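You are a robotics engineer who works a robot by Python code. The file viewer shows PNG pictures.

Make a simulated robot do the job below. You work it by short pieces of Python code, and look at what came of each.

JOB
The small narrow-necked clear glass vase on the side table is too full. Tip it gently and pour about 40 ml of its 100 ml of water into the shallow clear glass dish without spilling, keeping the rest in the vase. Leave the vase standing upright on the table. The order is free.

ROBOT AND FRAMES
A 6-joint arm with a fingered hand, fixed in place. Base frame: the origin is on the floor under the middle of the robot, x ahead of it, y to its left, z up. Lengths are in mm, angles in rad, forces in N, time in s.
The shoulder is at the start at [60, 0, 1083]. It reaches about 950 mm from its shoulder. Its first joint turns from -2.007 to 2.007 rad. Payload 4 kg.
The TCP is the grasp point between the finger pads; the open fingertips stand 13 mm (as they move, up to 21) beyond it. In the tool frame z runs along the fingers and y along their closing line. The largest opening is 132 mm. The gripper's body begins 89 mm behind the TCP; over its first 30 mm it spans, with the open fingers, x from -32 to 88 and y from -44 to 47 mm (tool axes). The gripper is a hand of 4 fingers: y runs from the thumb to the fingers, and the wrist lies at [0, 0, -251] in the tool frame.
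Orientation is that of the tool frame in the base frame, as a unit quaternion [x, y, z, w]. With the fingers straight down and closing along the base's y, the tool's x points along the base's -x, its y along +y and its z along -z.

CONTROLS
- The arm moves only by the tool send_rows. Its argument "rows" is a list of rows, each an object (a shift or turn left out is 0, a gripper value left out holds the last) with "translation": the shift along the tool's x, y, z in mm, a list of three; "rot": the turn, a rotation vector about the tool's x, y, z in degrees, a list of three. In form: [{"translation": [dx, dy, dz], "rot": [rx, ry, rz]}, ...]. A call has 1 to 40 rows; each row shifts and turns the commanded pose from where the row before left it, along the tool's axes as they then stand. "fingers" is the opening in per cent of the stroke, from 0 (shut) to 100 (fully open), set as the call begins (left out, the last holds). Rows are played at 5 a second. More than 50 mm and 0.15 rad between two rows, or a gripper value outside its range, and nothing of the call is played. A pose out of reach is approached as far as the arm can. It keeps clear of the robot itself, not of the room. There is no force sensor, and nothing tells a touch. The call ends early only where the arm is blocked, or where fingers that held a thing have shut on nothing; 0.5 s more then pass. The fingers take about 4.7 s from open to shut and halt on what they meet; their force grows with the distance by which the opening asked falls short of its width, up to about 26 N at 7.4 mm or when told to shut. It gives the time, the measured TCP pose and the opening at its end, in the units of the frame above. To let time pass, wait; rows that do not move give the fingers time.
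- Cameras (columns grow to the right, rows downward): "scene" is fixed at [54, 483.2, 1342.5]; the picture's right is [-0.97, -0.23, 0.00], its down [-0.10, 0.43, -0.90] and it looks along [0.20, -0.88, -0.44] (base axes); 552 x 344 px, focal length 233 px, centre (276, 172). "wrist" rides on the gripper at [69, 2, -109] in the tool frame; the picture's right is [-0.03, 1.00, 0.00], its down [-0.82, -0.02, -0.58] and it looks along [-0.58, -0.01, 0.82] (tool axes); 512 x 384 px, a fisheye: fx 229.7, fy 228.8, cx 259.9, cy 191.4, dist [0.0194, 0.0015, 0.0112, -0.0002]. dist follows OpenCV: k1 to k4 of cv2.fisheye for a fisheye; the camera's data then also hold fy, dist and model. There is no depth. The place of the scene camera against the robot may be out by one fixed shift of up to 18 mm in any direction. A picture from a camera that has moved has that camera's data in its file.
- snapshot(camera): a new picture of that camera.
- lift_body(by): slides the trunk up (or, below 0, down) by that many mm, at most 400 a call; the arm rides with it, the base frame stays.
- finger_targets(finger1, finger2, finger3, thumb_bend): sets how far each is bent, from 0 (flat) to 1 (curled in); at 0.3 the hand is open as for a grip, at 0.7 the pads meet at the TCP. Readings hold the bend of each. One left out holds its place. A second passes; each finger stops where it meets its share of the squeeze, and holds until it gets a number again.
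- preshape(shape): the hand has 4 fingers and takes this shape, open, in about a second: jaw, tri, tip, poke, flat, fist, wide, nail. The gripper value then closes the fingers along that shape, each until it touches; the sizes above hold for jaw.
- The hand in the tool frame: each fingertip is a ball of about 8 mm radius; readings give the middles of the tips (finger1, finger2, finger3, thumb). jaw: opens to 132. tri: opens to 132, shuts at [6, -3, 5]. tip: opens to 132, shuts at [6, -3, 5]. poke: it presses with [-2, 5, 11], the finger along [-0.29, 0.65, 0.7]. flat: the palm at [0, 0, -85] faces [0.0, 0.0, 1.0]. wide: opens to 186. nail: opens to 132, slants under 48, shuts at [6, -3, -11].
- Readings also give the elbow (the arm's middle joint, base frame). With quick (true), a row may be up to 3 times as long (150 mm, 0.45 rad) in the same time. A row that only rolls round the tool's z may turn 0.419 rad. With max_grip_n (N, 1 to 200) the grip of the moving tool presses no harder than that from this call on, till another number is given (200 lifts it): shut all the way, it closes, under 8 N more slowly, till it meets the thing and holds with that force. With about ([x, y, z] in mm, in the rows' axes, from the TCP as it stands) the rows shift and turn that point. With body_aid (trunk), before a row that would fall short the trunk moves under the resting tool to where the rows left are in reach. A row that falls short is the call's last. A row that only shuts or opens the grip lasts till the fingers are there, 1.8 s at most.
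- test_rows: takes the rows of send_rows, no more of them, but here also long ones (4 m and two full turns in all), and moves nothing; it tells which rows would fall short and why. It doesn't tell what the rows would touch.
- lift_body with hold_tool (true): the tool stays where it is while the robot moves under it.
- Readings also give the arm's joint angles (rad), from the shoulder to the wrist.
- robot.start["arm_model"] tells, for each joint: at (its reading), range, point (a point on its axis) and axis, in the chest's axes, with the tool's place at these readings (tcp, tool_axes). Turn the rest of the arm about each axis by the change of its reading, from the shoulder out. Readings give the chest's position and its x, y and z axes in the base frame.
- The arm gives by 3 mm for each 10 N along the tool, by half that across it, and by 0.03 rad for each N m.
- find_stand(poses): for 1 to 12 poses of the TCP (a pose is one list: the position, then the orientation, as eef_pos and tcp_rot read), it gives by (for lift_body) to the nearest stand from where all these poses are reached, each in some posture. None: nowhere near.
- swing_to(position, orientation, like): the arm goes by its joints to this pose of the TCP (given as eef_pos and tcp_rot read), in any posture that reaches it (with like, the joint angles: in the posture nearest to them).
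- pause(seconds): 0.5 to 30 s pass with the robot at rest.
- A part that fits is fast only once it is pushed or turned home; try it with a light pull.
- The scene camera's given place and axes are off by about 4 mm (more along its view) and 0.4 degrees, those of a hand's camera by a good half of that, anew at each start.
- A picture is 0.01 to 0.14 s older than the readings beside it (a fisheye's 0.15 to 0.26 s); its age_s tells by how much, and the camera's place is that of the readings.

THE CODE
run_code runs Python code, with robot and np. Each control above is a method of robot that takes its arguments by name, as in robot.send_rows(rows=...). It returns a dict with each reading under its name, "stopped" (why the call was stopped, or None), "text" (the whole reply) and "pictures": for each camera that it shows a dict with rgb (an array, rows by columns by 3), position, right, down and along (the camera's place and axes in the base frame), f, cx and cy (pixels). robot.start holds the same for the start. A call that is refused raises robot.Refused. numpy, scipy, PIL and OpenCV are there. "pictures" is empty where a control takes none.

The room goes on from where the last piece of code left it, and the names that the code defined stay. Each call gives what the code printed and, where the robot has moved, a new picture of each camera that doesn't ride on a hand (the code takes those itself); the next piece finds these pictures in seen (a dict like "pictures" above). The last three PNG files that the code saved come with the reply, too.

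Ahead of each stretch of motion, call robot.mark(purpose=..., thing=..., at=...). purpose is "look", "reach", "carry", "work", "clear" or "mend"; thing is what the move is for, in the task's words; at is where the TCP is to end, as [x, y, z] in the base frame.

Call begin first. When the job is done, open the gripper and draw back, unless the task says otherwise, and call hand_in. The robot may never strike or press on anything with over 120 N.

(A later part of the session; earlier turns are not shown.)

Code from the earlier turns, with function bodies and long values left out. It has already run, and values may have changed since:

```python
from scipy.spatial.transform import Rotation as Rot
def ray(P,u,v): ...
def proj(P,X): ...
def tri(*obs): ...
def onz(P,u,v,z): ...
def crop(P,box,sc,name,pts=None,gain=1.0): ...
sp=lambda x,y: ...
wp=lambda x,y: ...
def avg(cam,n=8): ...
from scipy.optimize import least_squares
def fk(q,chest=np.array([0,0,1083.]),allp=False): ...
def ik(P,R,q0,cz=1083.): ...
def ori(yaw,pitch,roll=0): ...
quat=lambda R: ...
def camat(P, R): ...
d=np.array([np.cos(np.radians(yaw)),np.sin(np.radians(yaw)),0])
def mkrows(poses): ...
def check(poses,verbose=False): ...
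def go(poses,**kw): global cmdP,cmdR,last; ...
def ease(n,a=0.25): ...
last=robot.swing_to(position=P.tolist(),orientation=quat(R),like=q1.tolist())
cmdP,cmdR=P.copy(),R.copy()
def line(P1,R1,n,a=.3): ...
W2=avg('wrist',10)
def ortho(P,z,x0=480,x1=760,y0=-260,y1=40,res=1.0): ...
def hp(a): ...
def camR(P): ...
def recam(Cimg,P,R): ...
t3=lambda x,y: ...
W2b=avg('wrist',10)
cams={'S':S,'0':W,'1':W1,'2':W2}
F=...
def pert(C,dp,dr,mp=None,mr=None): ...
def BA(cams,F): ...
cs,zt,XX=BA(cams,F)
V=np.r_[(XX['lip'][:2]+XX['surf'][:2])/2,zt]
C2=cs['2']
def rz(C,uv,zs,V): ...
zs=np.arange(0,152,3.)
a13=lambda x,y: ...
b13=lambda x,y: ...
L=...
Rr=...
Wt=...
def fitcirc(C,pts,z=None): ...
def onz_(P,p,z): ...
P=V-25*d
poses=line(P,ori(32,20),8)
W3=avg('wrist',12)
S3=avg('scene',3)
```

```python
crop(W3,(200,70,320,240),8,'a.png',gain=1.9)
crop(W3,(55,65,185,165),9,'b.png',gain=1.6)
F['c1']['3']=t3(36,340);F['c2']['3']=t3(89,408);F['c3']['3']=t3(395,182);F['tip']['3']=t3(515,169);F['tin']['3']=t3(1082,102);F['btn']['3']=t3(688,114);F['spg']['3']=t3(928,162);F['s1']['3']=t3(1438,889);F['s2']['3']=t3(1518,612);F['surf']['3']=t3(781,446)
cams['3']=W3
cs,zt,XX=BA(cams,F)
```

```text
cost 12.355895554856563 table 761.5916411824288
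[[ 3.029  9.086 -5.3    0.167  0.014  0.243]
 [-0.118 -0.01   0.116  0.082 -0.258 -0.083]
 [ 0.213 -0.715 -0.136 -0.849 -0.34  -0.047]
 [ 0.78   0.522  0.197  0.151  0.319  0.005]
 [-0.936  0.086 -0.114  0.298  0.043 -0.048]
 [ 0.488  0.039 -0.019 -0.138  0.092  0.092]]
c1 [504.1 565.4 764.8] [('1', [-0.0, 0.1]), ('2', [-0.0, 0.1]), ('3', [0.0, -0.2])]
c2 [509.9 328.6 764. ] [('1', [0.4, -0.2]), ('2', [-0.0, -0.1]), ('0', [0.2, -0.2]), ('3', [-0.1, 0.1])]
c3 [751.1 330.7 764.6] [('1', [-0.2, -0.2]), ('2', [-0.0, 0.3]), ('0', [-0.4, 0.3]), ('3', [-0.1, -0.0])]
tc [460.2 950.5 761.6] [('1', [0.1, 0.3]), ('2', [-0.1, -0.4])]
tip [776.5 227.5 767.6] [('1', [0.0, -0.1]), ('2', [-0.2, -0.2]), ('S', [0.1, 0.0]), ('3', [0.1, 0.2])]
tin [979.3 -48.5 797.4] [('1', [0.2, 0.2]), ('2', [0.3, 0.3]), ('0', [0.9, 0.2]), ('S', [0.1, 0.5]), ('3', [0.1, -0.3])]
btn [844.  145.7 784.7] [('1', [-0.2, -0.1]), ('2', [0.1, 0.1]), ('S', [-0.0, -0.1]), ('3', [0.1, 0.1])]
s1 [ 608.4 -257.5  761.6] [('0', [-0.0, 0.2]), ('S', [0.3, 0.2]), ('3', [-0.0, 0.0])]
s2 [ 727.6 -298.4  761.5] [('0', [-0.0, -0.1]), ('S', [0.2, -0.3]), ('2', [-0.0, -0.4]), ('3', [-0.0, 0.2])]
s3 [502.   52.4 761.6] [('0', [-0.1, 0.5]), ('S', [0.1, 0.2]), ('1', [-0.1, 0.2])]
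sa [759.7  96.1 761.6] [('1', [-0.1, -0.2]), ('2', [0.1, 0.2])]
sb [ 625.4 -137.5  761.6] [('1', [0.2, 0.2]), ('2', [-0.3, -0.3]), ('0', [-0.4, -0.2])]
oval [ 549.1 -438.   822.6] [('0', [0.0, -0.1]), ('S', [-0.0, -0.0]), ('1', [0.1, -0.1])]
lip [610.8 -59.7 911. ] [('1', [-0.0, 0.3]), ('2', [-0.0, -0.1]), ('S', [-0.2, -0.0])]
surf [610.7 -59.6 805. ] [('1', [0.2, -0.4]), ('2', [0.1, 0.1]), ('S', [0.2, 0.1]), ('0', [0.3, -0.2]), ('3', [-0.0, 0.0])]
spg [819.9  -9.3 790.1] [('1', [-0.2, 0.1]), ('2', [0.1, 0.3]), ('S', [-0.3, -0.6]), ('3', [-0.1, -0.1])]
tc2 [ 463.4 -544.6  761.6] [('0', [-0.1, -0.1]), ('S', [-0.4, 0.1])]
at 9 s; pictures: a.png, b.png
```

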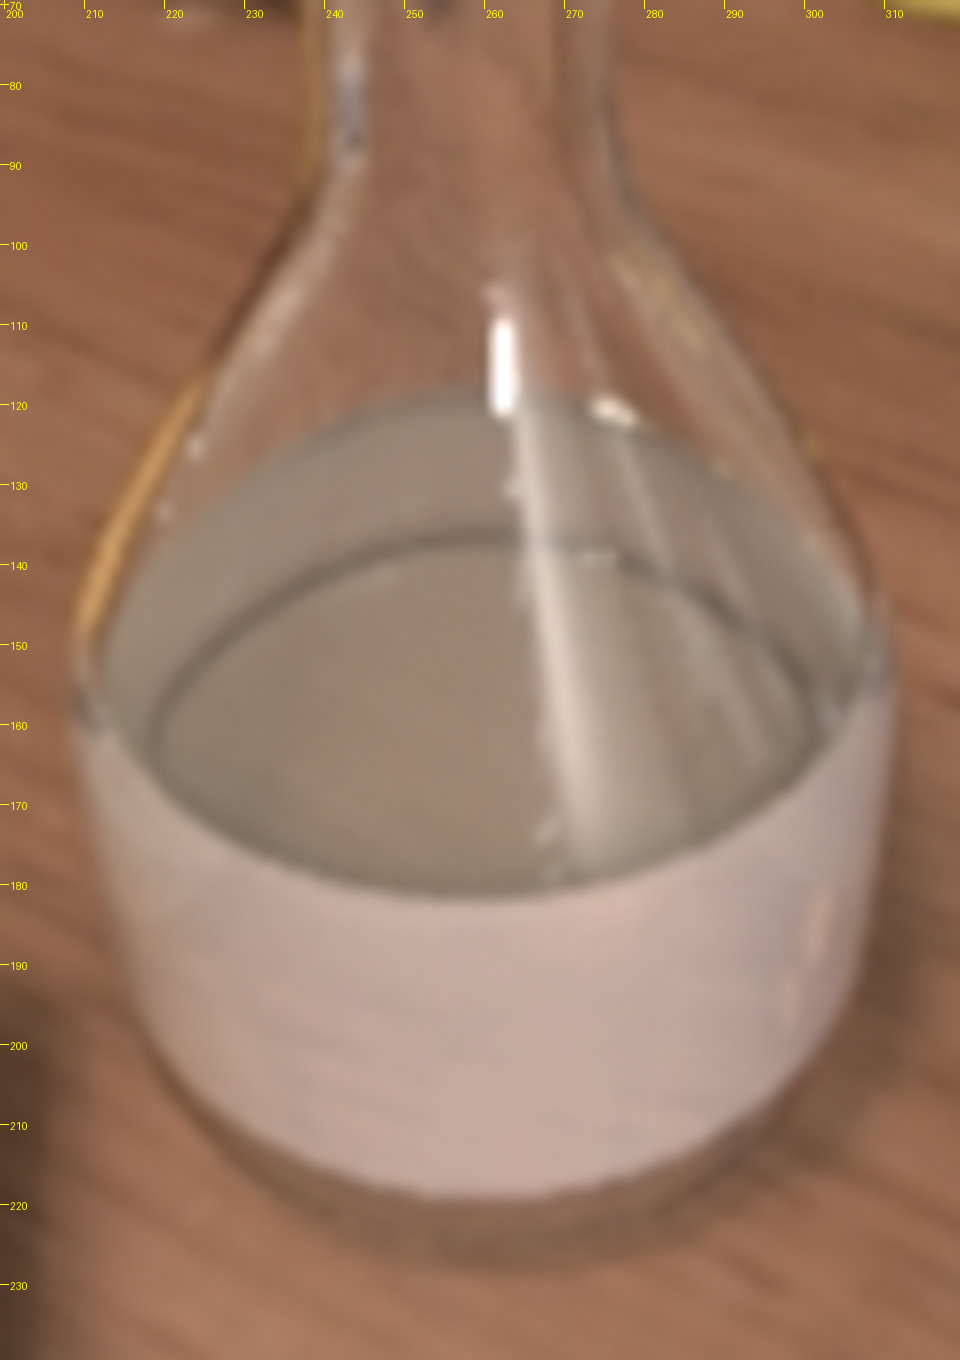

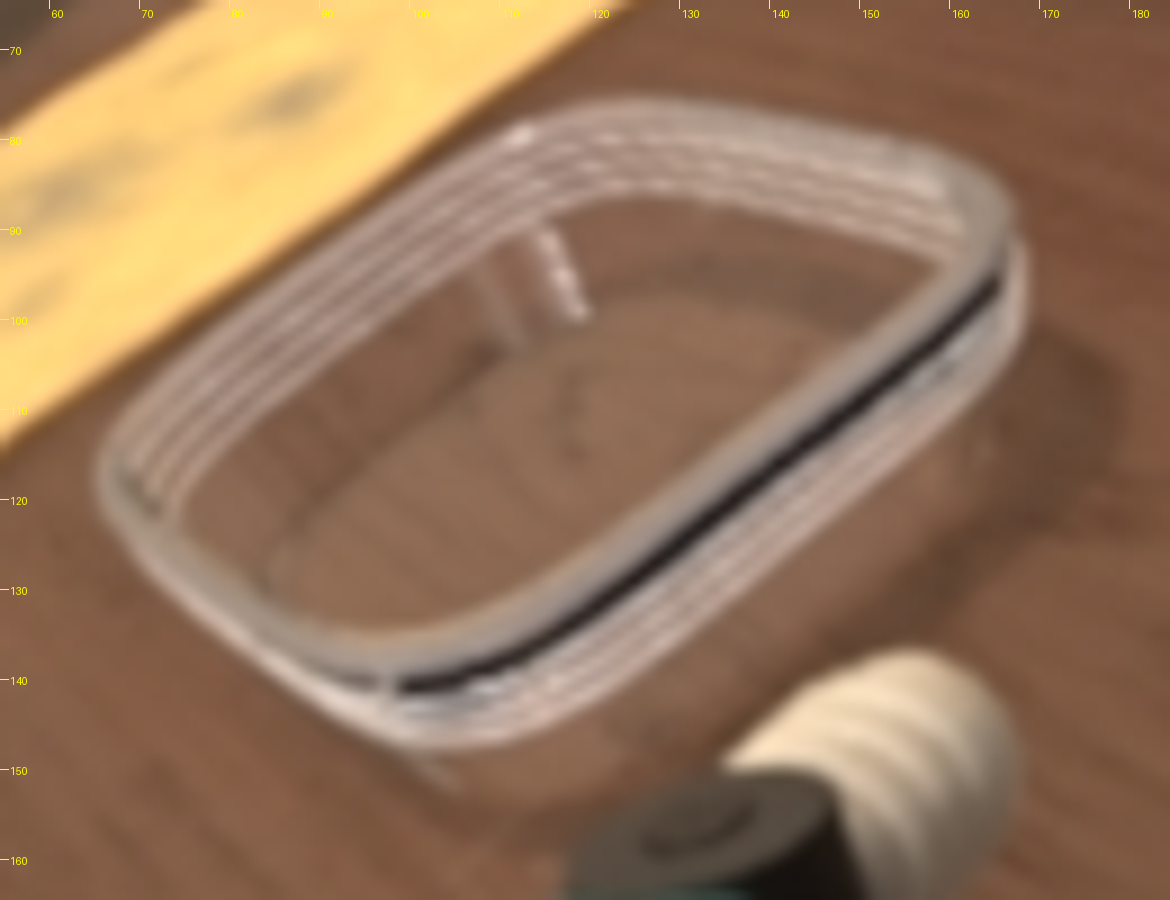

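```python
V=np.r_[(XX['lip'][:2]+XX['surf'][:2])/2,zt]
C3=cs['3'];C2=cs['2']
a8=lambda x,y:(x/8-.5+200,y/8-.5+70)
top3=[a8(*p) for p in [(460,391),(340,418),(240,478),(160,555),(105,670),(135,765),(220,845),(340,888),(480,902),(620,880),(750,822),(835,735),(865,645),(810,545),(730,475),(640,425)]]
bot3=[a8(*p) for p in [(165,1040),(240,1120),(350,1175),(490,1200),(630,1178),(740,1125),(820,1045)]]
top2=[a13(*p) for p in [(500,312),(330,352),(210,445),(145,560),(190,660),(330,730),(500,755),(680,728),(820,650),(870,550),(800,430),(670,350)]]
bot2=[a13(*p) for p in [(150,930),(200,995),(280,1050),(390,1087),(510,1097),(630,1085),(740,1045),(820,990),(880,915)]]
def circ(C,pts,z):
    Q=np.array([onz_(C,p,z)[:2] for p in pts]);s=least_squares(lambda x:np.hypot(*(Q-x[:2]).T)-x[2],[610,-60,30]);return s.x.round(1),s.fun.std().round(2)
for z in (800,803,805,807,810):print(z,circ(C3,top3,z),circ(C2,top2,z))
for z in (764,767,770,773,776):print(z,circ(C3,bot3,z),circ(C2,bot2,z))
print(fitcirc(C3,top3),fitcirc(C3,bot3),sep='\n')
foot=[a8(*p) for p in [(200,1125),(280,1205),(380,1255),(500,1275),(620,1255)]]
print('foot',[np.hypot(*(onz_(C3,p,zt)-V)[:2]).round(1) for p in foot])
L3=[a8(*p) for p in [(298,10),(300,100),(297,170),(280,225),(240,295),(195,370),(150,440),(105,525),(75,610),(68,690),(78,780),(100,890),(120,980)]]
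R3=[a8(*p) for p in [(615,10),(618,100),(630,165),(665,235),(720,310),(775,385),(825,460),(870,555),(893,640),(897,720),(888,810),(873,900),(858,980)]]
zs=np.arange(0,104,2.5)
for i,z in enumerate(zs):
    print(z,*[round(min(rz(C3,p,zs,V)[i] for p in Q),1) for Q in (L3,R3)])
# dish
b9=lambda x,y:(x/9-.5+55,y/9-.5+65)
d3=[b9(*p) for p in [(97,470),(150,385),(300,262),(450,160),(540,117),(650,98),(800,118),(930,145),(1000,185),(1012,240),(900,365),(750,485),(600,600),(500,660),(400,680),(300,655),(200,580)]]
c14=lambda x,y:(x/14-.5+75,y/14-.5+245)
dS=[c14(*p) for p in [(125,585),(170,515),(300,392),(450,252),(580,145),(700,110),(830,125),(920,150),(950,220),(900,310),(800,415),(650,575),(540,665),(450,695),(300,675),(180,640)]]
def sd(Q,x):
    c,s_=np.cos(x[3]),np.sin(x[3]);q=(Q-x[:2])@np.array([[c,-s_],[s_,c]]);q=np.abs(q)-(x[4:6]-x[6])
    return np.linalg.norm(np.maximum(q,0),axis=1)+np.minimum(q.max(1),0)-x[6]
s=least_squares(lambda x:sd(np.array([onz_(C3,p,x[2])[:2] for p in d3]+[onz_(cs['S'],p,x[2])[:2] for p in dS]),x),[605,140,800,0,50,72,25]);DISH=s.x;print(DISH,s.fun.std())
```

```text
800 (array([616. , -55.9,  30.5]), np.float64(0.86)) (array([616.9, -55.2,  30. ]), np.float64(0.9))
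803 (array([613.4, -57.6,  29.6]), np.float64(0.84)) (array([613.8, -57.1,  29.4]), np.float64(0.88))
805 (array([611.6, -58.8,  29. ]), np.float64(0.82)) (array([611.7, -58.5,  29.1]), np.float64(0.87))
807 (array([609.9, -59.9,  28.5]), np.float64(0.81)) (array([609.6, -59.8,  28.7]), np.float64(0.86))
810 (array([607.3, -61.6,  27.6]), np.float64(0.78)) (array([606.4, -61.7,  28.1]), np.float64(0.84))
764 (array([617.7, -55.6,  36.8]), np.float64(0.08)) (array([619.1, -53.7,  36.8]), np.float64(0.11))
767 (array([615.7, -56.9,  36. ]), np.float64(0.07)) (array([616.5, -55.4,  36.3]), np.float64(0.11))
770 (array([613.7, -58.2,  35.2]), np.float64(0.07)) (array([613.9, -57. ,  35.7]), np.float64(0.1))
773 (array([611.7, -59.4,  34.4]), np.float64(0.07)) (array([611.3, -58.6,  35.1]), np.float64(0.1))
776 (array([609.7, -60.7,  33.7]), np.float64(0.07)) (array([608.6, -60.3,  34.6]), np.float64(0.1))
(array([ 28.687, 806.212]), array([ 1.267,  0.569, -0.878, -0.629,  1.106,  0.945,  0.529, -0.335, -0.673, -0.733, -0.212,  0.453,  1.223, -0.62 , -1.383, -0.631]))
(array([ 34.038, 774.008]), array([-0.196, -0.195, -0.281,  0.055,  0.095,  0.251,  0.271]))
foot [np.float64(33.6), np.float64(33.9), np.float64(34.5), np.float64(35.0), np.float64(34.9)]
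0.0 36.9 35.3
2.5 36.4 35.0
5.0 36.0 34.8
7.5 35.7 34.7
10.0 35.5 34.7
12.5 35.3 34.7
15.0 35.3 34.6
17.5 35.4 34.4
20.0 35.0 34.3
22.5 34.7 34.3
25.0 34.6 34.5
27.5 34.6 34.2
30.0 34.7 33.9
32.5 34.4 33.9
35.0 34.0 33.9
37.5 33.7 33.4
40.0 33.6 33.2
42.5 33.2 32.7
45.0 32.7 32.1
47.5 31.9 31.1
50.0 30.8 30.1
52.5 29.4 29.1
55.0 28.3 27.6
57.5 26.5 26.3
60.0 25.0 24.8
62.5 23.6 23.1
65.0 21.6 21.8
67.5 20.1 20.1
70.0 19.0 18.3
72.5 17.0 17.1
75.0 15.6 15.5
77.5 14.4 13.7
80.0 12.6 12.8
82.5 12.0 11.7
85.0 10.7 10.5
87.5 10.8 10.9
90.0 10.1 9.6
92.5 10.2 10.5
95.0 10.7 9.8
97.5 9.5 9.6
100.0 11.1 12.0
102.5 14.7 16.0
[608.668 141.112 794.569   0.023  51.924  69.757  32.071] 2.1891300942886054
at 9 s; pictures: none, as the robot has not moved
```

```python
Pg=V-3.5*d;Pg[2]=791.5;Rg=ori(32,15)
poses=line(Pg,Rg,5);check(poses)
go(poses,fingers=63)
W4=avg('wrist',12)
print(last['fingertips'])
crop(W4,(0,0,512,384),3,'a.png',gain=1.3)
```

```text
n 5 max step 6.95778854983608 1.363636363636363
every row is in reach
fingertips at the last pose, as now bent (base frame): [[647.0, -107.0, 808.0], [639.0, -112.0, 773.0], [577.0, -12.0, 773.0], [585.0, -7.0, 808.0]]
t 10.6 stopped None pos [607.6, -61.5, 791.4] err [-0.155  0.016 -0.1  ] [-0.218 -0.091  0.168] open 82.4
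[[18.0, 49.9, 5.8], [-18.1, 48.3, 4.8], [-17.5, -48.9, 3.5], [18.3, -48.6, 5.5]]
at 11 s; pictures: scene, a.png
```

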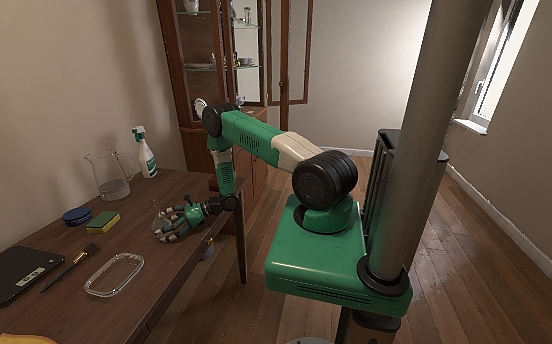

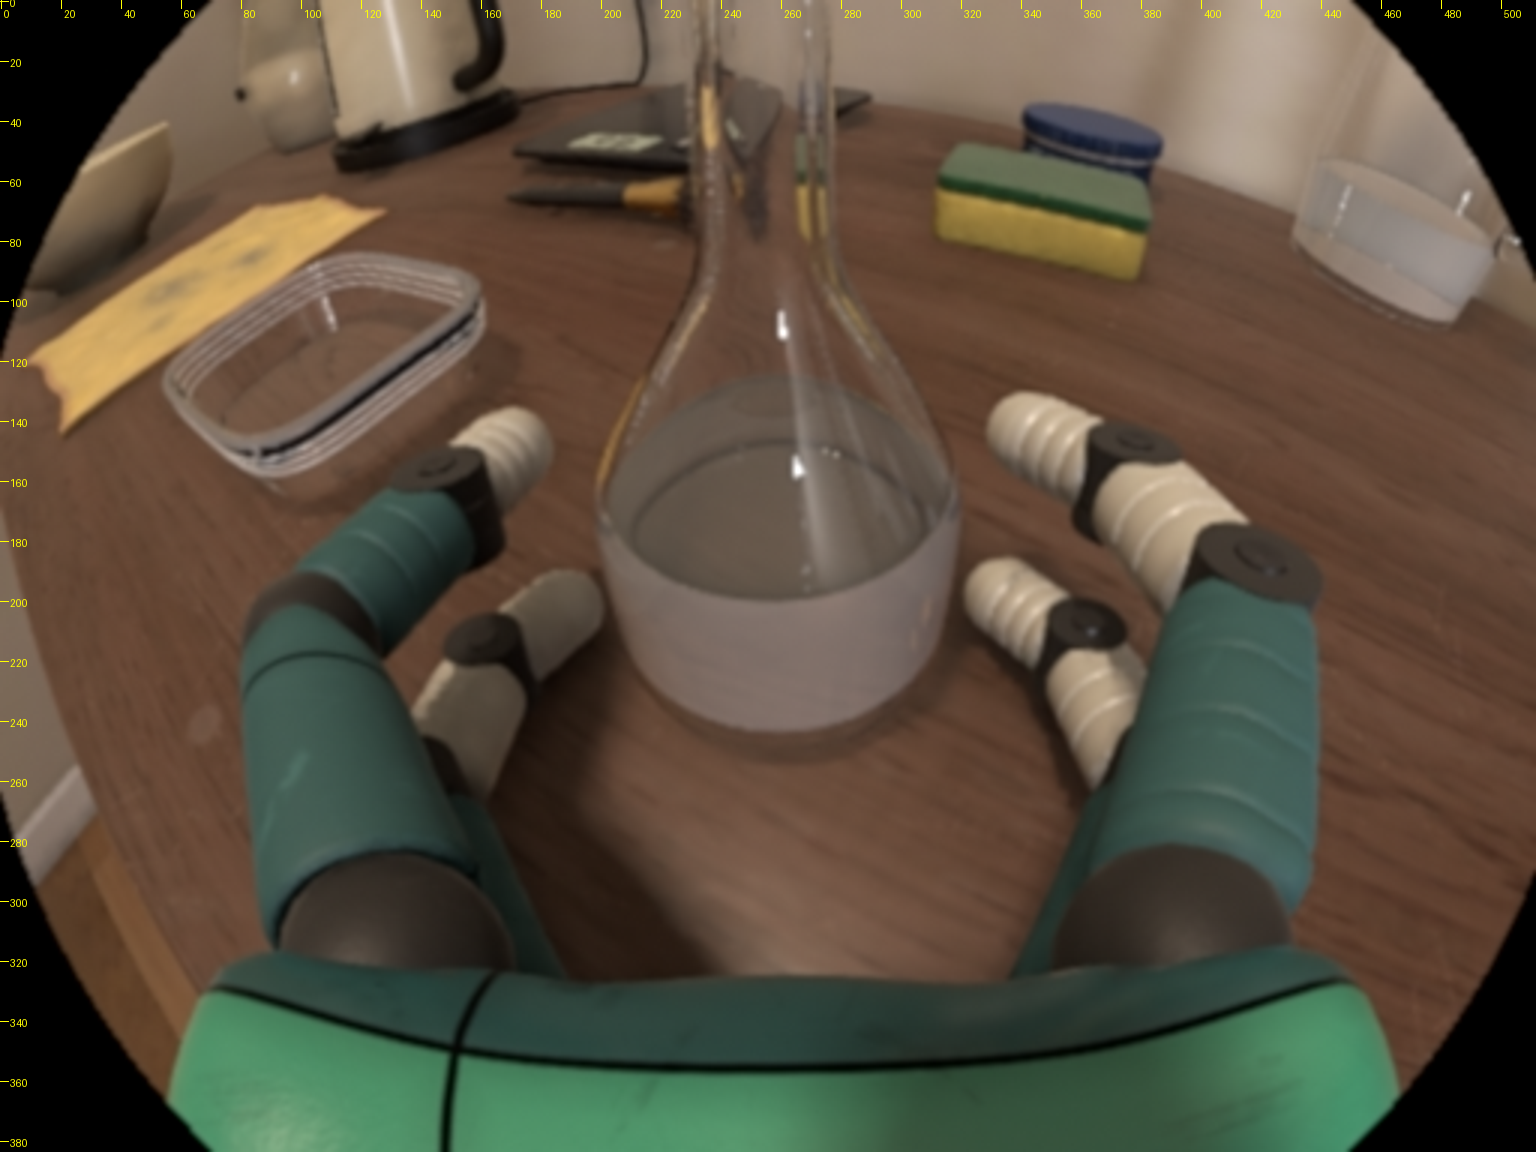

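```python
last4=last
go([(cmdP,cmdR)],fingers=0,max_grip_n=22)
print(last['text'])
W5=avg('wrist',12)
crop(W5,(0,0,512,384),3,'a.png',gain=1.3)
```

```text
t 12.4 stopped None pos [609.4, -61.4, 792.3] err [1.645 0.116 0.8  ] [-0.262  0.064  0.163] open 56.0
clock: 12.4
eef_pos: [609.4, -61.4, 792.3]
tcp_rot: [0.763, 0.221, 0.584, -0.167]
opening: 56.0
shape: jaw
bend: [0.55, 0.52, 0.51, 0.53]
fingertips: [[18.2, 32.7, 5.0], [-18.3, 37.2, 5.1], [-18.7, -40.2, 4.8], [19.4, -35.6, 5.3]]
joint angles: [0.508, 1.278, 0.0, 1.957, -1.049, -1.353, 1.484]
elbow: [395.3, -188.1, 1157.9]
joints allow a turn about the tool's z of: [1.396, -4.363]
trunk travel left (down, up): [-790.0, 200.0]
chest position: [-0.2, 1.2, 1083.9]
chest axes: [[1.0, 0.0, 0.0001], [0.0, 1.0, -0.0001], [-0.0001, 0.0001, 1.0]]
at 12 s; pictures: scene, a.png
```

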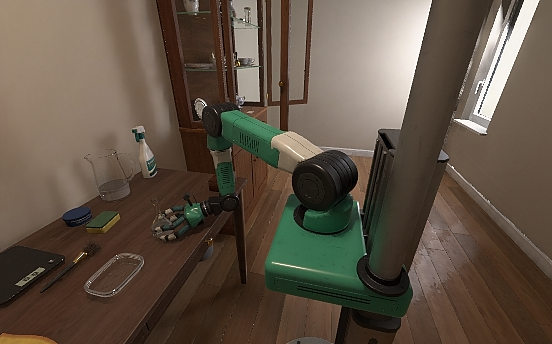

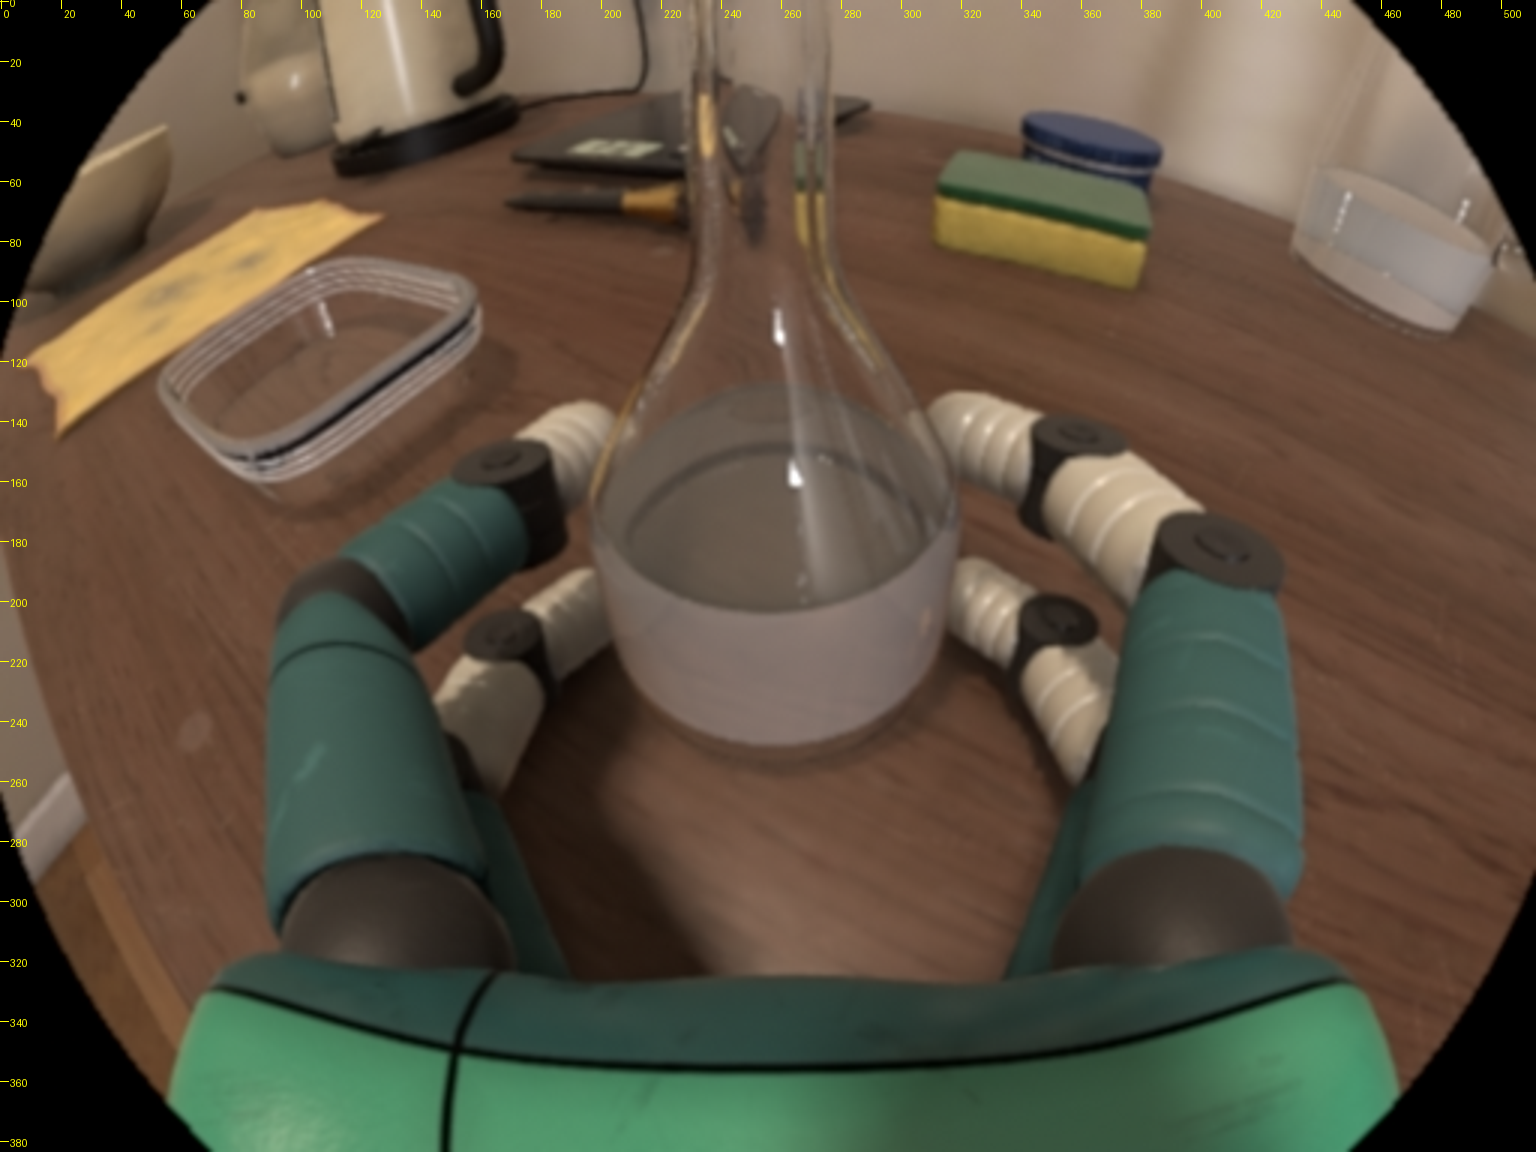

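```python
CT=camat(np.zeros(3),np.eye(3))
def onx(C,uv,x):
    o,dd=ray(C,*uv);return o+dd*(x-o[0])/dd[0]
for p in [(278,610),(268,680),(265,760),(275,880),(330,560),(450,480),(1285,570),(1302,800)]:print(p,onx(CT,t3(*p),18))
u=np.array([-d[1],d[0],0])
G0=np.array([V[0],V[1],791.5])
Pgrip=np.array([608.8,-61.4,792.0])
offT=Rg.T@(Pgrip-G0)
def vpose(G,tilt,yaw=0):
    Q=Rot.from_euler('z',yaw,degrees=True).as_matrix()@Rot.from_rotvec(-d*tilt,degrees=True).as_matrix();R=Q@Rg
    return np.array(G)+R@offT,R
q=np.array(last['joint angles'])
Lxy=np.r_[DISH[:2],0]-15*u
for t in (60,70,80,90,95):
    G=Lxy-119.5*np.sin(np.radians(t))*u;G[2]=848
    P,R=vpose(G,t);q,e=ik(P,R,q);print(t,P,q,round(e,2),fk(q,allp=True)[2][5])
```

```text
(278, 610) [ 18.    -74.414 -42.28 ]
(268, 680) [ 18.    -66.024 -57.128]
(265, 760) [ 18.    -57.906 -70.072]
(275, 880) [ 18.    -47.811 -84.514]
(330, 560) [ 18.    -72.101 -29.178]
(450, 480) [ 18.    -60.276  -3.636]
(1285, 570) [ 18.     76.461 -37.828]
(1302, 800) [ 18.     52.643 -77.523]
60 [669.184  39.448 848.644] [ 0.111  1.216  0.     2.059 -0.437 -1.561  0.452] 0.0 [433.409 -41.529 881.118]
70 [673.792  32.075 848.599] [ 0.119  1.243  0.     2.032 -0.429 -1.603  0.283] 0.0 [435.481 -44.846 870.807]
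80 [676.596  27.587 848.535] [ 0.124  1.272  0.     2.006 -0.425 -1.65   0.113] 0.0 [436.734 -46.851 859.803]
90 [677.512  26.121 848.455] [ 0.125  1.301  0.     1.982 -0.426 -1.7   -0.058] 0.0 [437.128 -47.483 848.441]
95 [677.251  26.539 848.41 ] [ 0.125  1.316  0.     1.971 -0.428 -1.726 -0.145] 0.0 [436.999 -47.276 842.733]
at 12 s; pictures: none, as the robot has not moved
```

```python
def vpose(G,tilt):
    spin=12*min(1,tilt/70)
    Q=Rot.from_rotvec(-d*tilt,degrees=True).as_matrix()@Rot.from_euler('z',spin,degrees=True).as_matrix();R=Q@Rg
    return np.array(G)+R@offT,R
print(vpose(G0,88)[1])
Gp=Lxy-118*u;Gp[2]=837
robot.mark(purpose='carry',thing='small glass vase',at=vpose(Gp,70)[0].round().tolist())
G1=G0+0.3*(Gp-G0);G1[2]=840
poses=[]
for s_ in ease(8):
    G=G0+(G1-G0)*s_**2.5;G[2]=G0[2]+(G1[2]-G0[2])*s_
    poses.append(vpose(G,0))
go(poses)
print(last['fingertips'])
W6=avg('wrist',12);last6=last
crop(W6,(0,0,512,384),3,'a.png',gain=1.3)
```

```text
[[-0.298  0.194  0.935]
 [ 0.954  0.081  0.287]
 [-0.02   0.978 -0.21 ]]
t 14.3 stopped None pos [628.5, -34.9, 839.9] err [-0.827  0.105 -0.6  ] [-0.175  0.089  0.23 ] open 56.1
[[18.2, 32.7, 5.0], [-18.3, 37.2, 5.1], [-18.7, -40.2, 4.8], [19.4, -35.6, 5.3]]
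at 14 s; pictures: scene, a.png
```

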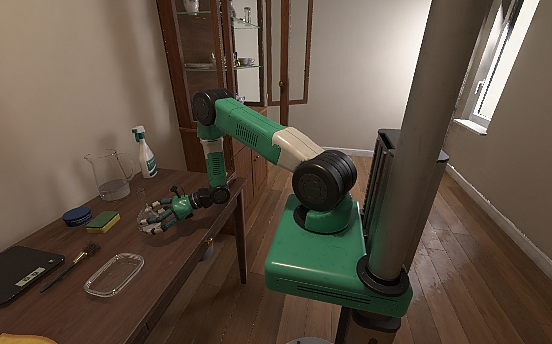

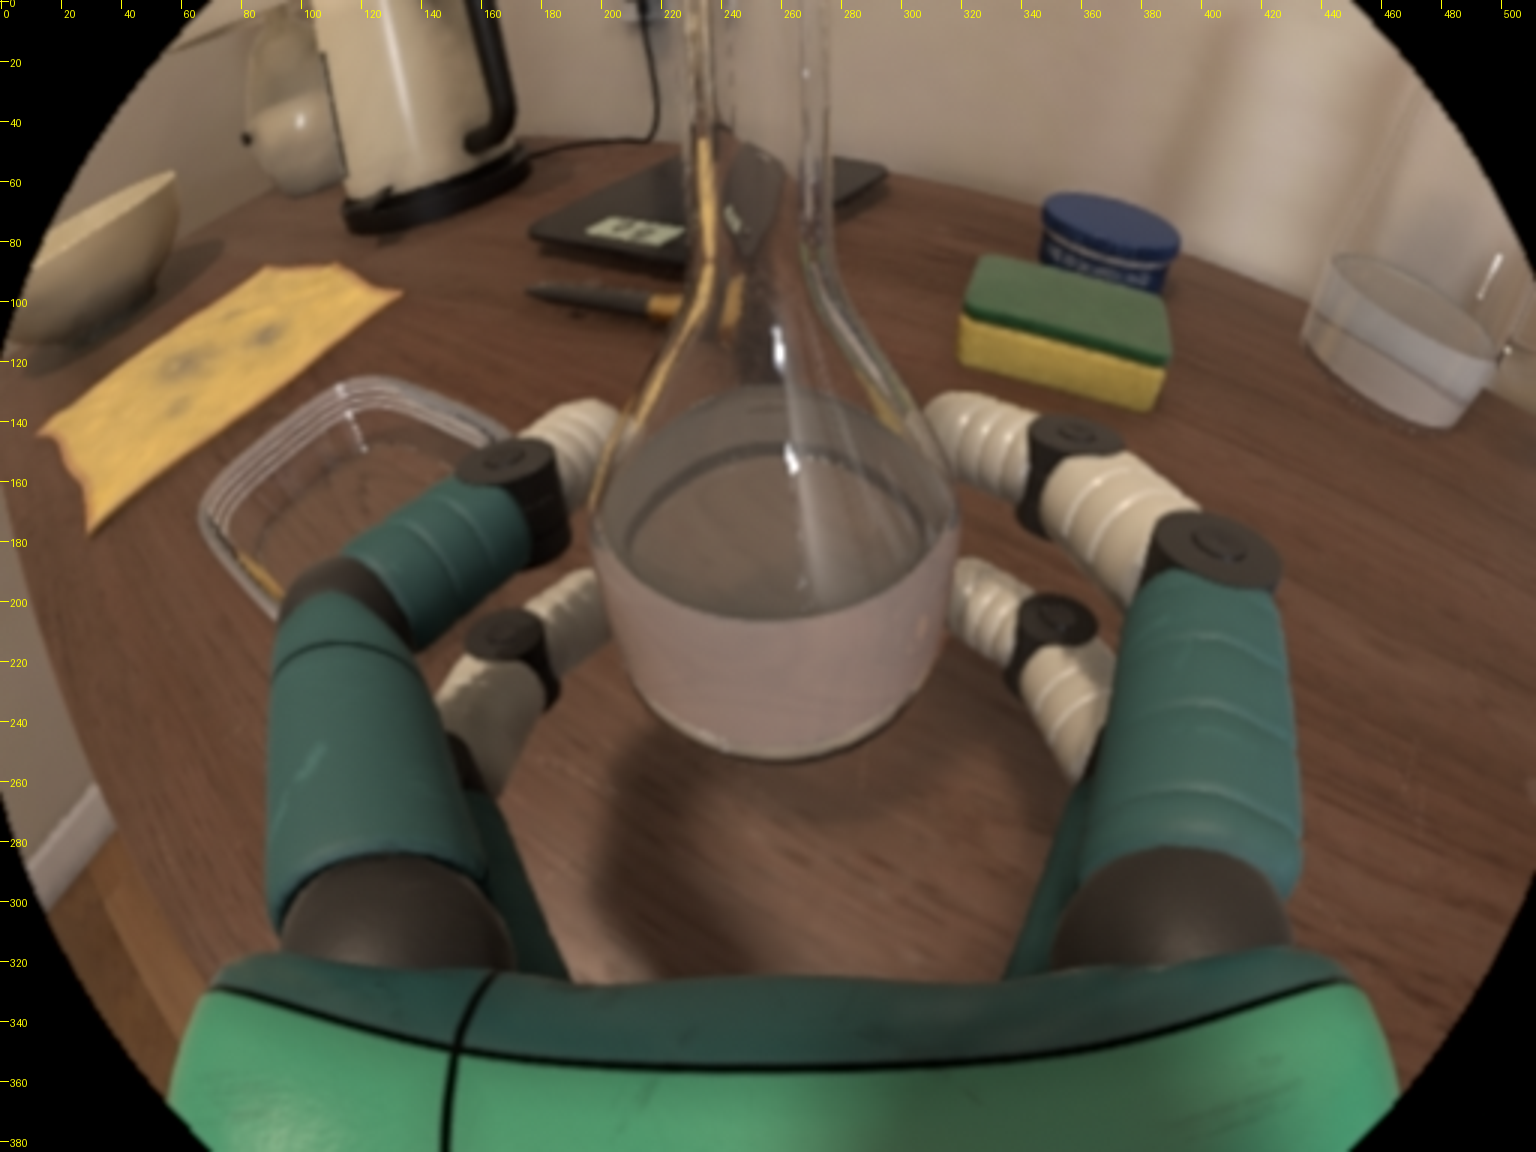

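```python
from scipy.optimize import brentq
pz=np.array([0,3,10,20,30,35,40,45,50,55,60,65,70,75,80,85,90,95,130,138,144,149.5])
pr=np.array([33,34.5,34.8,34.6,34.2,33.9,33.4,32.4,30.4,27.9,24.9,21.7,18.6,15.5,12.7,10.6,9.7,9.4,9.4,10.4,11.7,13.2])
class VM:
    def __init__(s,t=3.3,zb=11.6):
        s.z=np.arange(zb+.125,149.5,.25);s.r=np.interp(s.z,pz,pr)-t;s.t=t;s.zb=zb
    def vol(s,tilt,h):
        # h: height of the level above the base centre
        a=np.radians(max(tilt,1e-3));c=np.clip((h-s.z*np.cos(a))/np.sin(a)/s.r,-1,1)
        return (s.r**2*(np.pi-np.arccos(c)+c*np.sqrt(1-c*c))).sum()*.25/1000
    def level(s,tilt,v): return brentq(lambda h:s.vol(tilt,h)-v,-60,160)
    def crest(s,tilt,lip=False):
        a=np.radians(tilt);lo_=s.z*np.cos(a)-s.r*np.sin(a);return lo_[-1] if lip else lo_.max()
for t,zb in ((3.3,11.6),(2.5,12.2),(2,12.5)):
    m=VM(t,zb);print(t,'cap',round(m.vol(0,150)),'levels',[round(m.level(0,v),1) for v in (100,70,60,50)])
    for tl in (70,76,78,80,82,84,86,88,90):print('  ',tl,round(m.vol(tl,m.crest(tl))),round(m.vol(tl,m.crest(tl,True))))
def Gat(t):
    G=Lxy-119.5*np.sin(np.radians(t))*u;G[2]=837;return G
G2=Gat(70)
poses=[vpose(G1+(G2-G1)*s_,70*s_) for s_ in ease(22,.3)]
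check(poses,True)
hand=np.array([[x,y,z] for x in(-29,29) for y,z in[(-74,-42),(-72,-29),(-60,-4),(-48,-90),(-48,-138)]]+[[90,-20,-100],[90,-20,-130]])
for P,R in poses[::3]+[vpose(Gat(90),90)]:
    c=P+hand@R.T;print(c[:,2].min().round(1),np.hypot(np.maximum(sd(c[:,:2],DISH),0),np.maximum(c[:,2]-795,0)).min().round(1))
```

```text
3.3 cap 157 levels [45.2, 34.5, 31.2, 28.0]
   70 152 152
   76 132 132
   78 121 120
   80 110 107
   82 97 93
   84 86 79
   86 75 66
   88 64 53
   90 53 40
2.5 cap 166 levels [44.1, 34.1, 30.8, 27.6]
   70 159 159
   76 135 135
   78 123 122
   80 111 108
   82 99 94
   84 87 80
   86 75 66
   88 64 53
   90 53 40
2 cap 172 levels [43.4, 33.6, 30.6, 27.6]
   70 164 164
   76 137 137
   78 124 123
   80 112 109
   82 99 95
   84 87 80
   86 76 66
   88 64 53
   90 53 41
n 22 max step 5.232689374614911 4.604478558363254
0 [629.548 -34.678 840.488] [ 0.422  1.156  0.     2.021 -0.973 -1.329  1.534] 0.0
3 [632.856 -29.774 840.31 ] [ 0.404  1.156  0.     2.023 -0.946 -1.331  1.44 ] 0.0
6 [640.126 -18.969 839.926] [ 0.365  1.155  0.     2.027 -0.886 -1.332  1.234] 0.0
9 [648.836  -5.971 839.473] [ 0.314  1.152  0.     2.032 -0.807 -1.329  0.987] 0.0
12 [657.525   7.067 839.018] [ 0.26   1.149  0.     2.037 -0.719 -1.326  0.741] 0.0
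15 [666.15   20.08  838.547] [ 0.202  1.147  0.     2.041 -0.618 -1.326  0.495] 0.0
18 [672.049  29.02  838.206] [ 0.159  1.148  0.     2.042 -0.541 -1.33   0.327] 0.0
21 [674.014  32.003 838.088] [ 0.145  1.149  0.     2.042 -0.514 -1.333  0.27 ] 0.0
every row is in reach
fingertips at the last pose, as now bent (base frame): [[685.0, 44.0, 872.0], [697.0, 10.0, 866.0], [670.0, 24.0, 795.0], [661.0, 57.0, 810.0]]
813.2 63.6
807.7 60.3
796.9 56.2
786.5 44.8
777.9 26.6
772.8 11.4
771.8 5.9
771.8 6.0
771.8 31.0
at 14 s; pictures: scene
```

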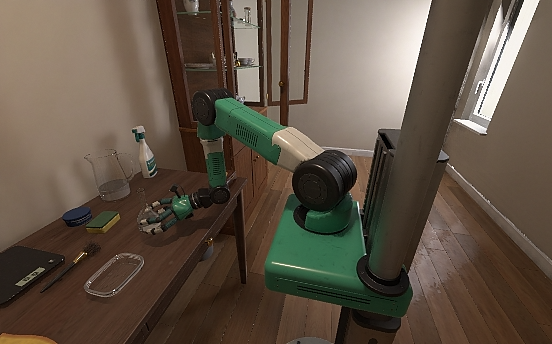

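```python
Lxy=np.r_[DISH[:2],0]-17*u
def Gat(t):
    G=Lxy-119.3*u;G[2]=np.interp(t,[70,81],[845,837]);return G
G2=Gat(73)
poses=[vpose(G1+(G2-G1)*s_,73*s_) for s_ in ease(22,.3)]
cl=[]
for P,R in poses+[vpose(Gat(t),t) for t in (78,81,90)]:
    c=P+hand@R.T;cl.append((c[:,2].min(),np.hypot(np.maximum(sd(c[:,:2],DISH),0),np.maximum(c[:,2]-795,0)).min()))
print(np.min(cl,0));assert np.min(cl,0)[1]>12
go(poses)
print(last['fingertips'])
W7=avg('wrist',12);S7=avg('scene',3);last7=last
crop(W7,(0,0,512,384),3,'a.png',gain=1.3)
ax=lambda t:u*np.sin(np.radians(t))+np.array([0,0,1])*np.cos(np.radians(t))
lip=G2+119.5*ax(73)
crop(S7,(70,190,220,310),8,'b.png',gain=1.5,pts=proj(cs['S'],[lip,[lip[0],lip[1],767]]))
```

```text
[771.813  16.649]
t 19.2 stopped None pos [678.2, 24.7, 843.8] err [-0.556  0.287 -0.098] [-0.007  0.21  -0.166] open 56.4
[[18.1, 31.9, 4.3], [-18.3, 37.2, 5.1], [-18.7, -40.2, 4.8], [18.9, -35.3, 4.9]]
at 20 s; pictures: scene, a.png, b.png
```

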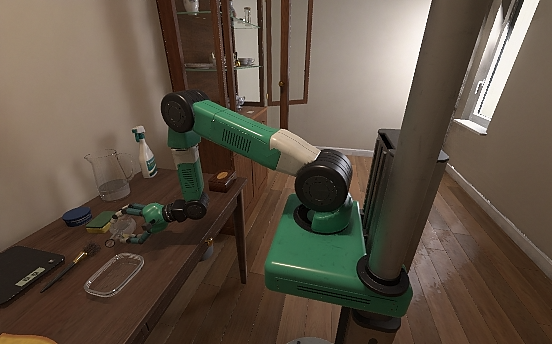

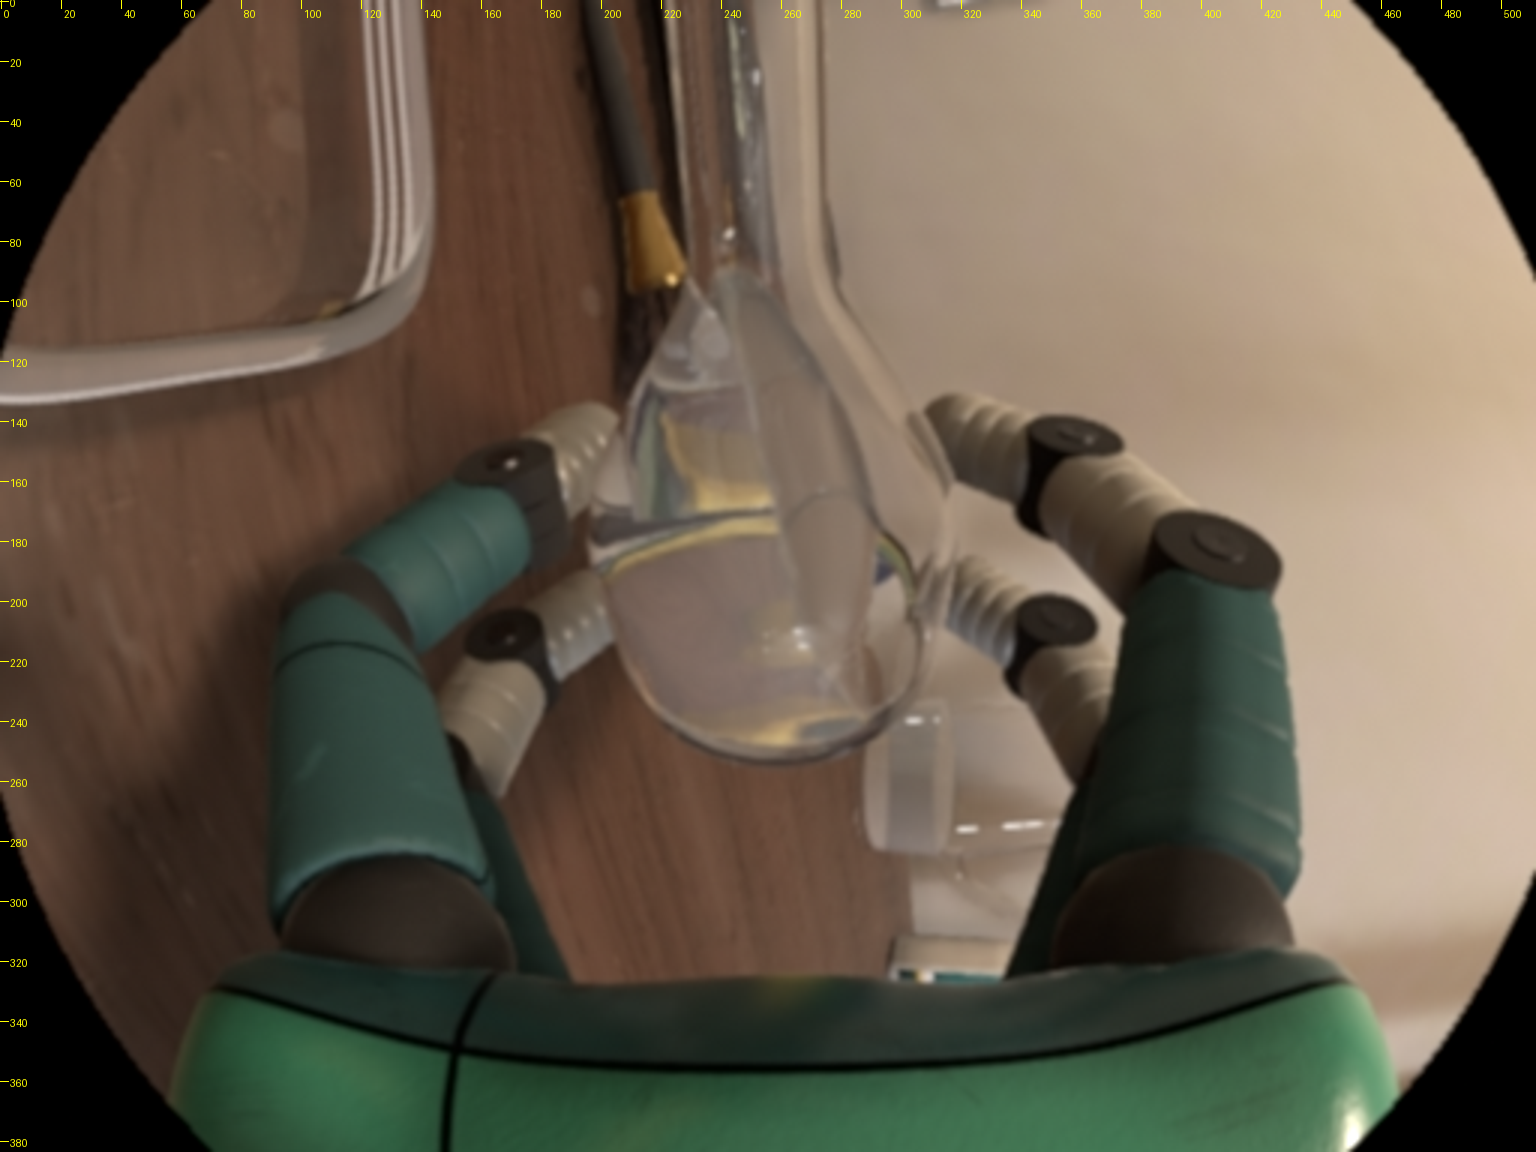

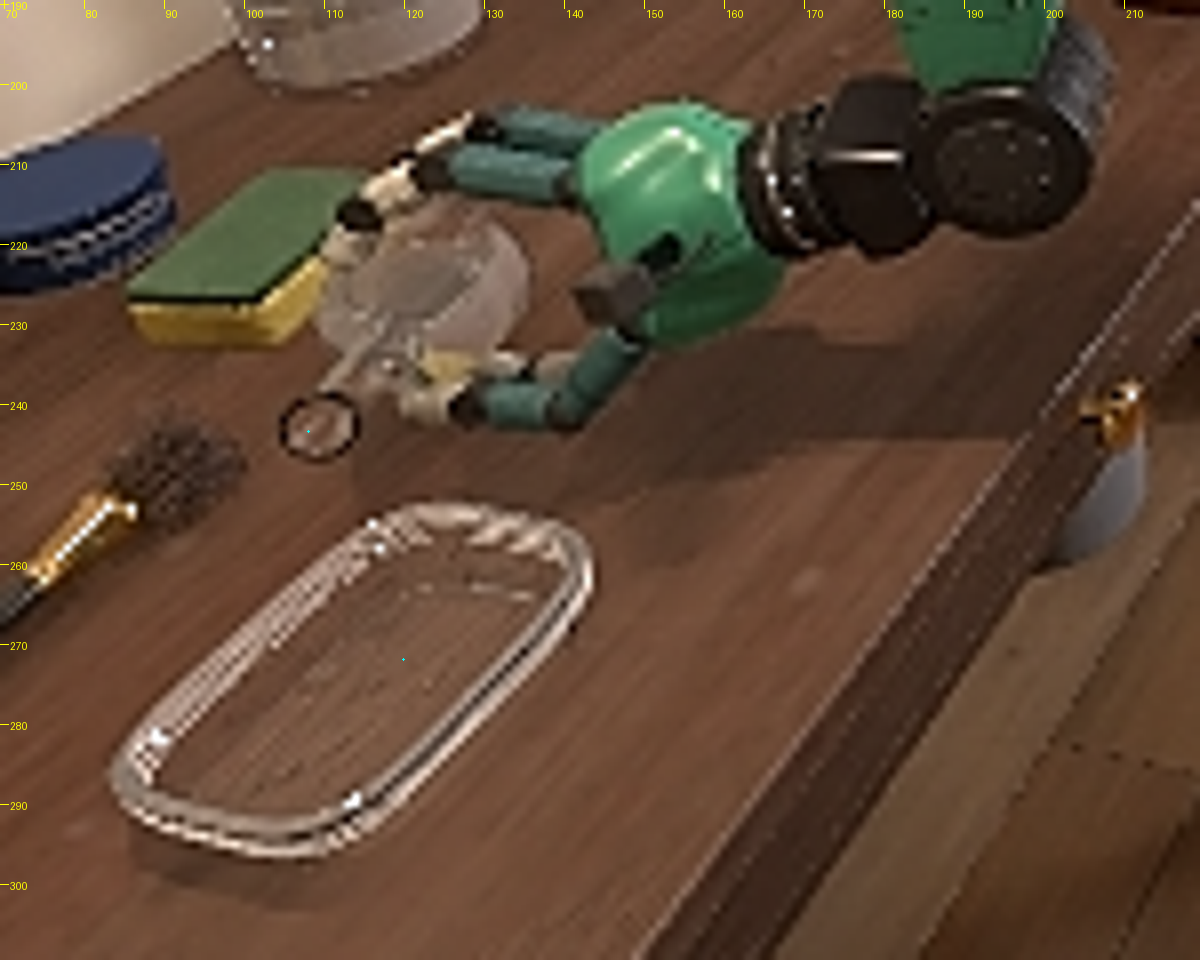

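```python
crop(W7,(190,0,330,135),9,'a.png',gain=1.5)
crop(W7,(190,125,330,265),9,'b.png',gain=1.5)
for nm,Wx in (('4',W4),('6',W6),('7',W7)):
  g=Wx['rgb'].mean(2)
  for v in (4,25,70):
    print(nm,v,'L216',g[v-2:v+3,216:236].mean(0).round().astype(int).tolist(),'R268',g[v-2:v+3,268:284].mean(0).round().astype(int).tolist())
```

```text
4 4 L216 [82, 84, 87, 90, 94, 96, 98, 99, 99, 99, 98, 97, 97, 94, 92, 93, 88, 82, 83, 87] R268 [96, 100, 98, 96, 94, 93, 92, 94, 98, 102, 105, 106, 106, 107, 107, 107]
4 25 L216 [79, 83, 84, 85, 86, 87, 89, 91, 91, 91, 91, 91, 90, 90, 87, 69, 51, 54, 61, 66] R268 [91, 96, 96, 92, 88, 87, 84, 79, 86, 96, 99, 100, 101, 101, 101, 101]
4 70 L216 [28, 30, 32, 32, 31, 30, 29, 27, 26, 25, 23, 21, 22, 25, 31, 39, 46, 50, 54, 60] R268 [88, 75, 60, 55, 64, 78, 82, 73, 67, 68, 66, 61, 60, 61, 61, 61]
6 4 L216 [52, 63, 67, 68, 70, 77, 86, 91, 93, 94, 92, 93, 102, 105, 99, 96, 93, 97, 105, 98] R268 [107, 108, 107, 105, 103, 101, 102, 103, 103, 106, 108, 109, 109, 109, 109, 109]
6 25 L216 [69, 45, 51, 75, 85, 87, 88, 90, 89, 87, 90, 92, 90, 88, 90, 78, 65, 70, 82, 92] R268 [110, 107, 100, 99, 99, 98, 94, 93, 99, 106, 108, 108, 108, 108, 108, 108]
6 70 L216 [41, 40, 38, 37, 36, 35, 34, 34, 33, 34, 35, 37, 43, 48, 49, 53, 61, 83, 112, 124] R268 [70, 82, 74, 58, 51, 54, 59, 64, 64, 52, 36, 31, 30, 30, 30, 31]
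7 4 L216 [14, 10, 5, 6, 16, 48, 83, 100, 93, 69, 53, 56, 64, 64, 61, 64, 68, 66, 63, 60] R268 [118, 115, 110, 97, 79, 77, 93, 103, 104, 103, 103, 103, 103, 103, 103, 104]
7 25 L216 [24, 17, 16, 15, 12, 6, 16, 52, 88, 98, 83, 60, 52, 57, 64, 61, 60, 65, 66, 63] R268 [118, 115, 113, 106, 86, 73, 82, 96, 104, 105, 105, 105, 106, 105, 106, 106]
7 70 L216 [72, 74, 76, 73, 61, 44, 31, 23, 19, 19, 22, 38, 60, 68, 63, 57, 53, 53, 54, 58] R268 [115, 116, 114, 112, 106, 91, 78, 74, 81, 94, 101, 102, 102, 102, 102, 102]
at 20 s; pictures: a.png, b.png
```

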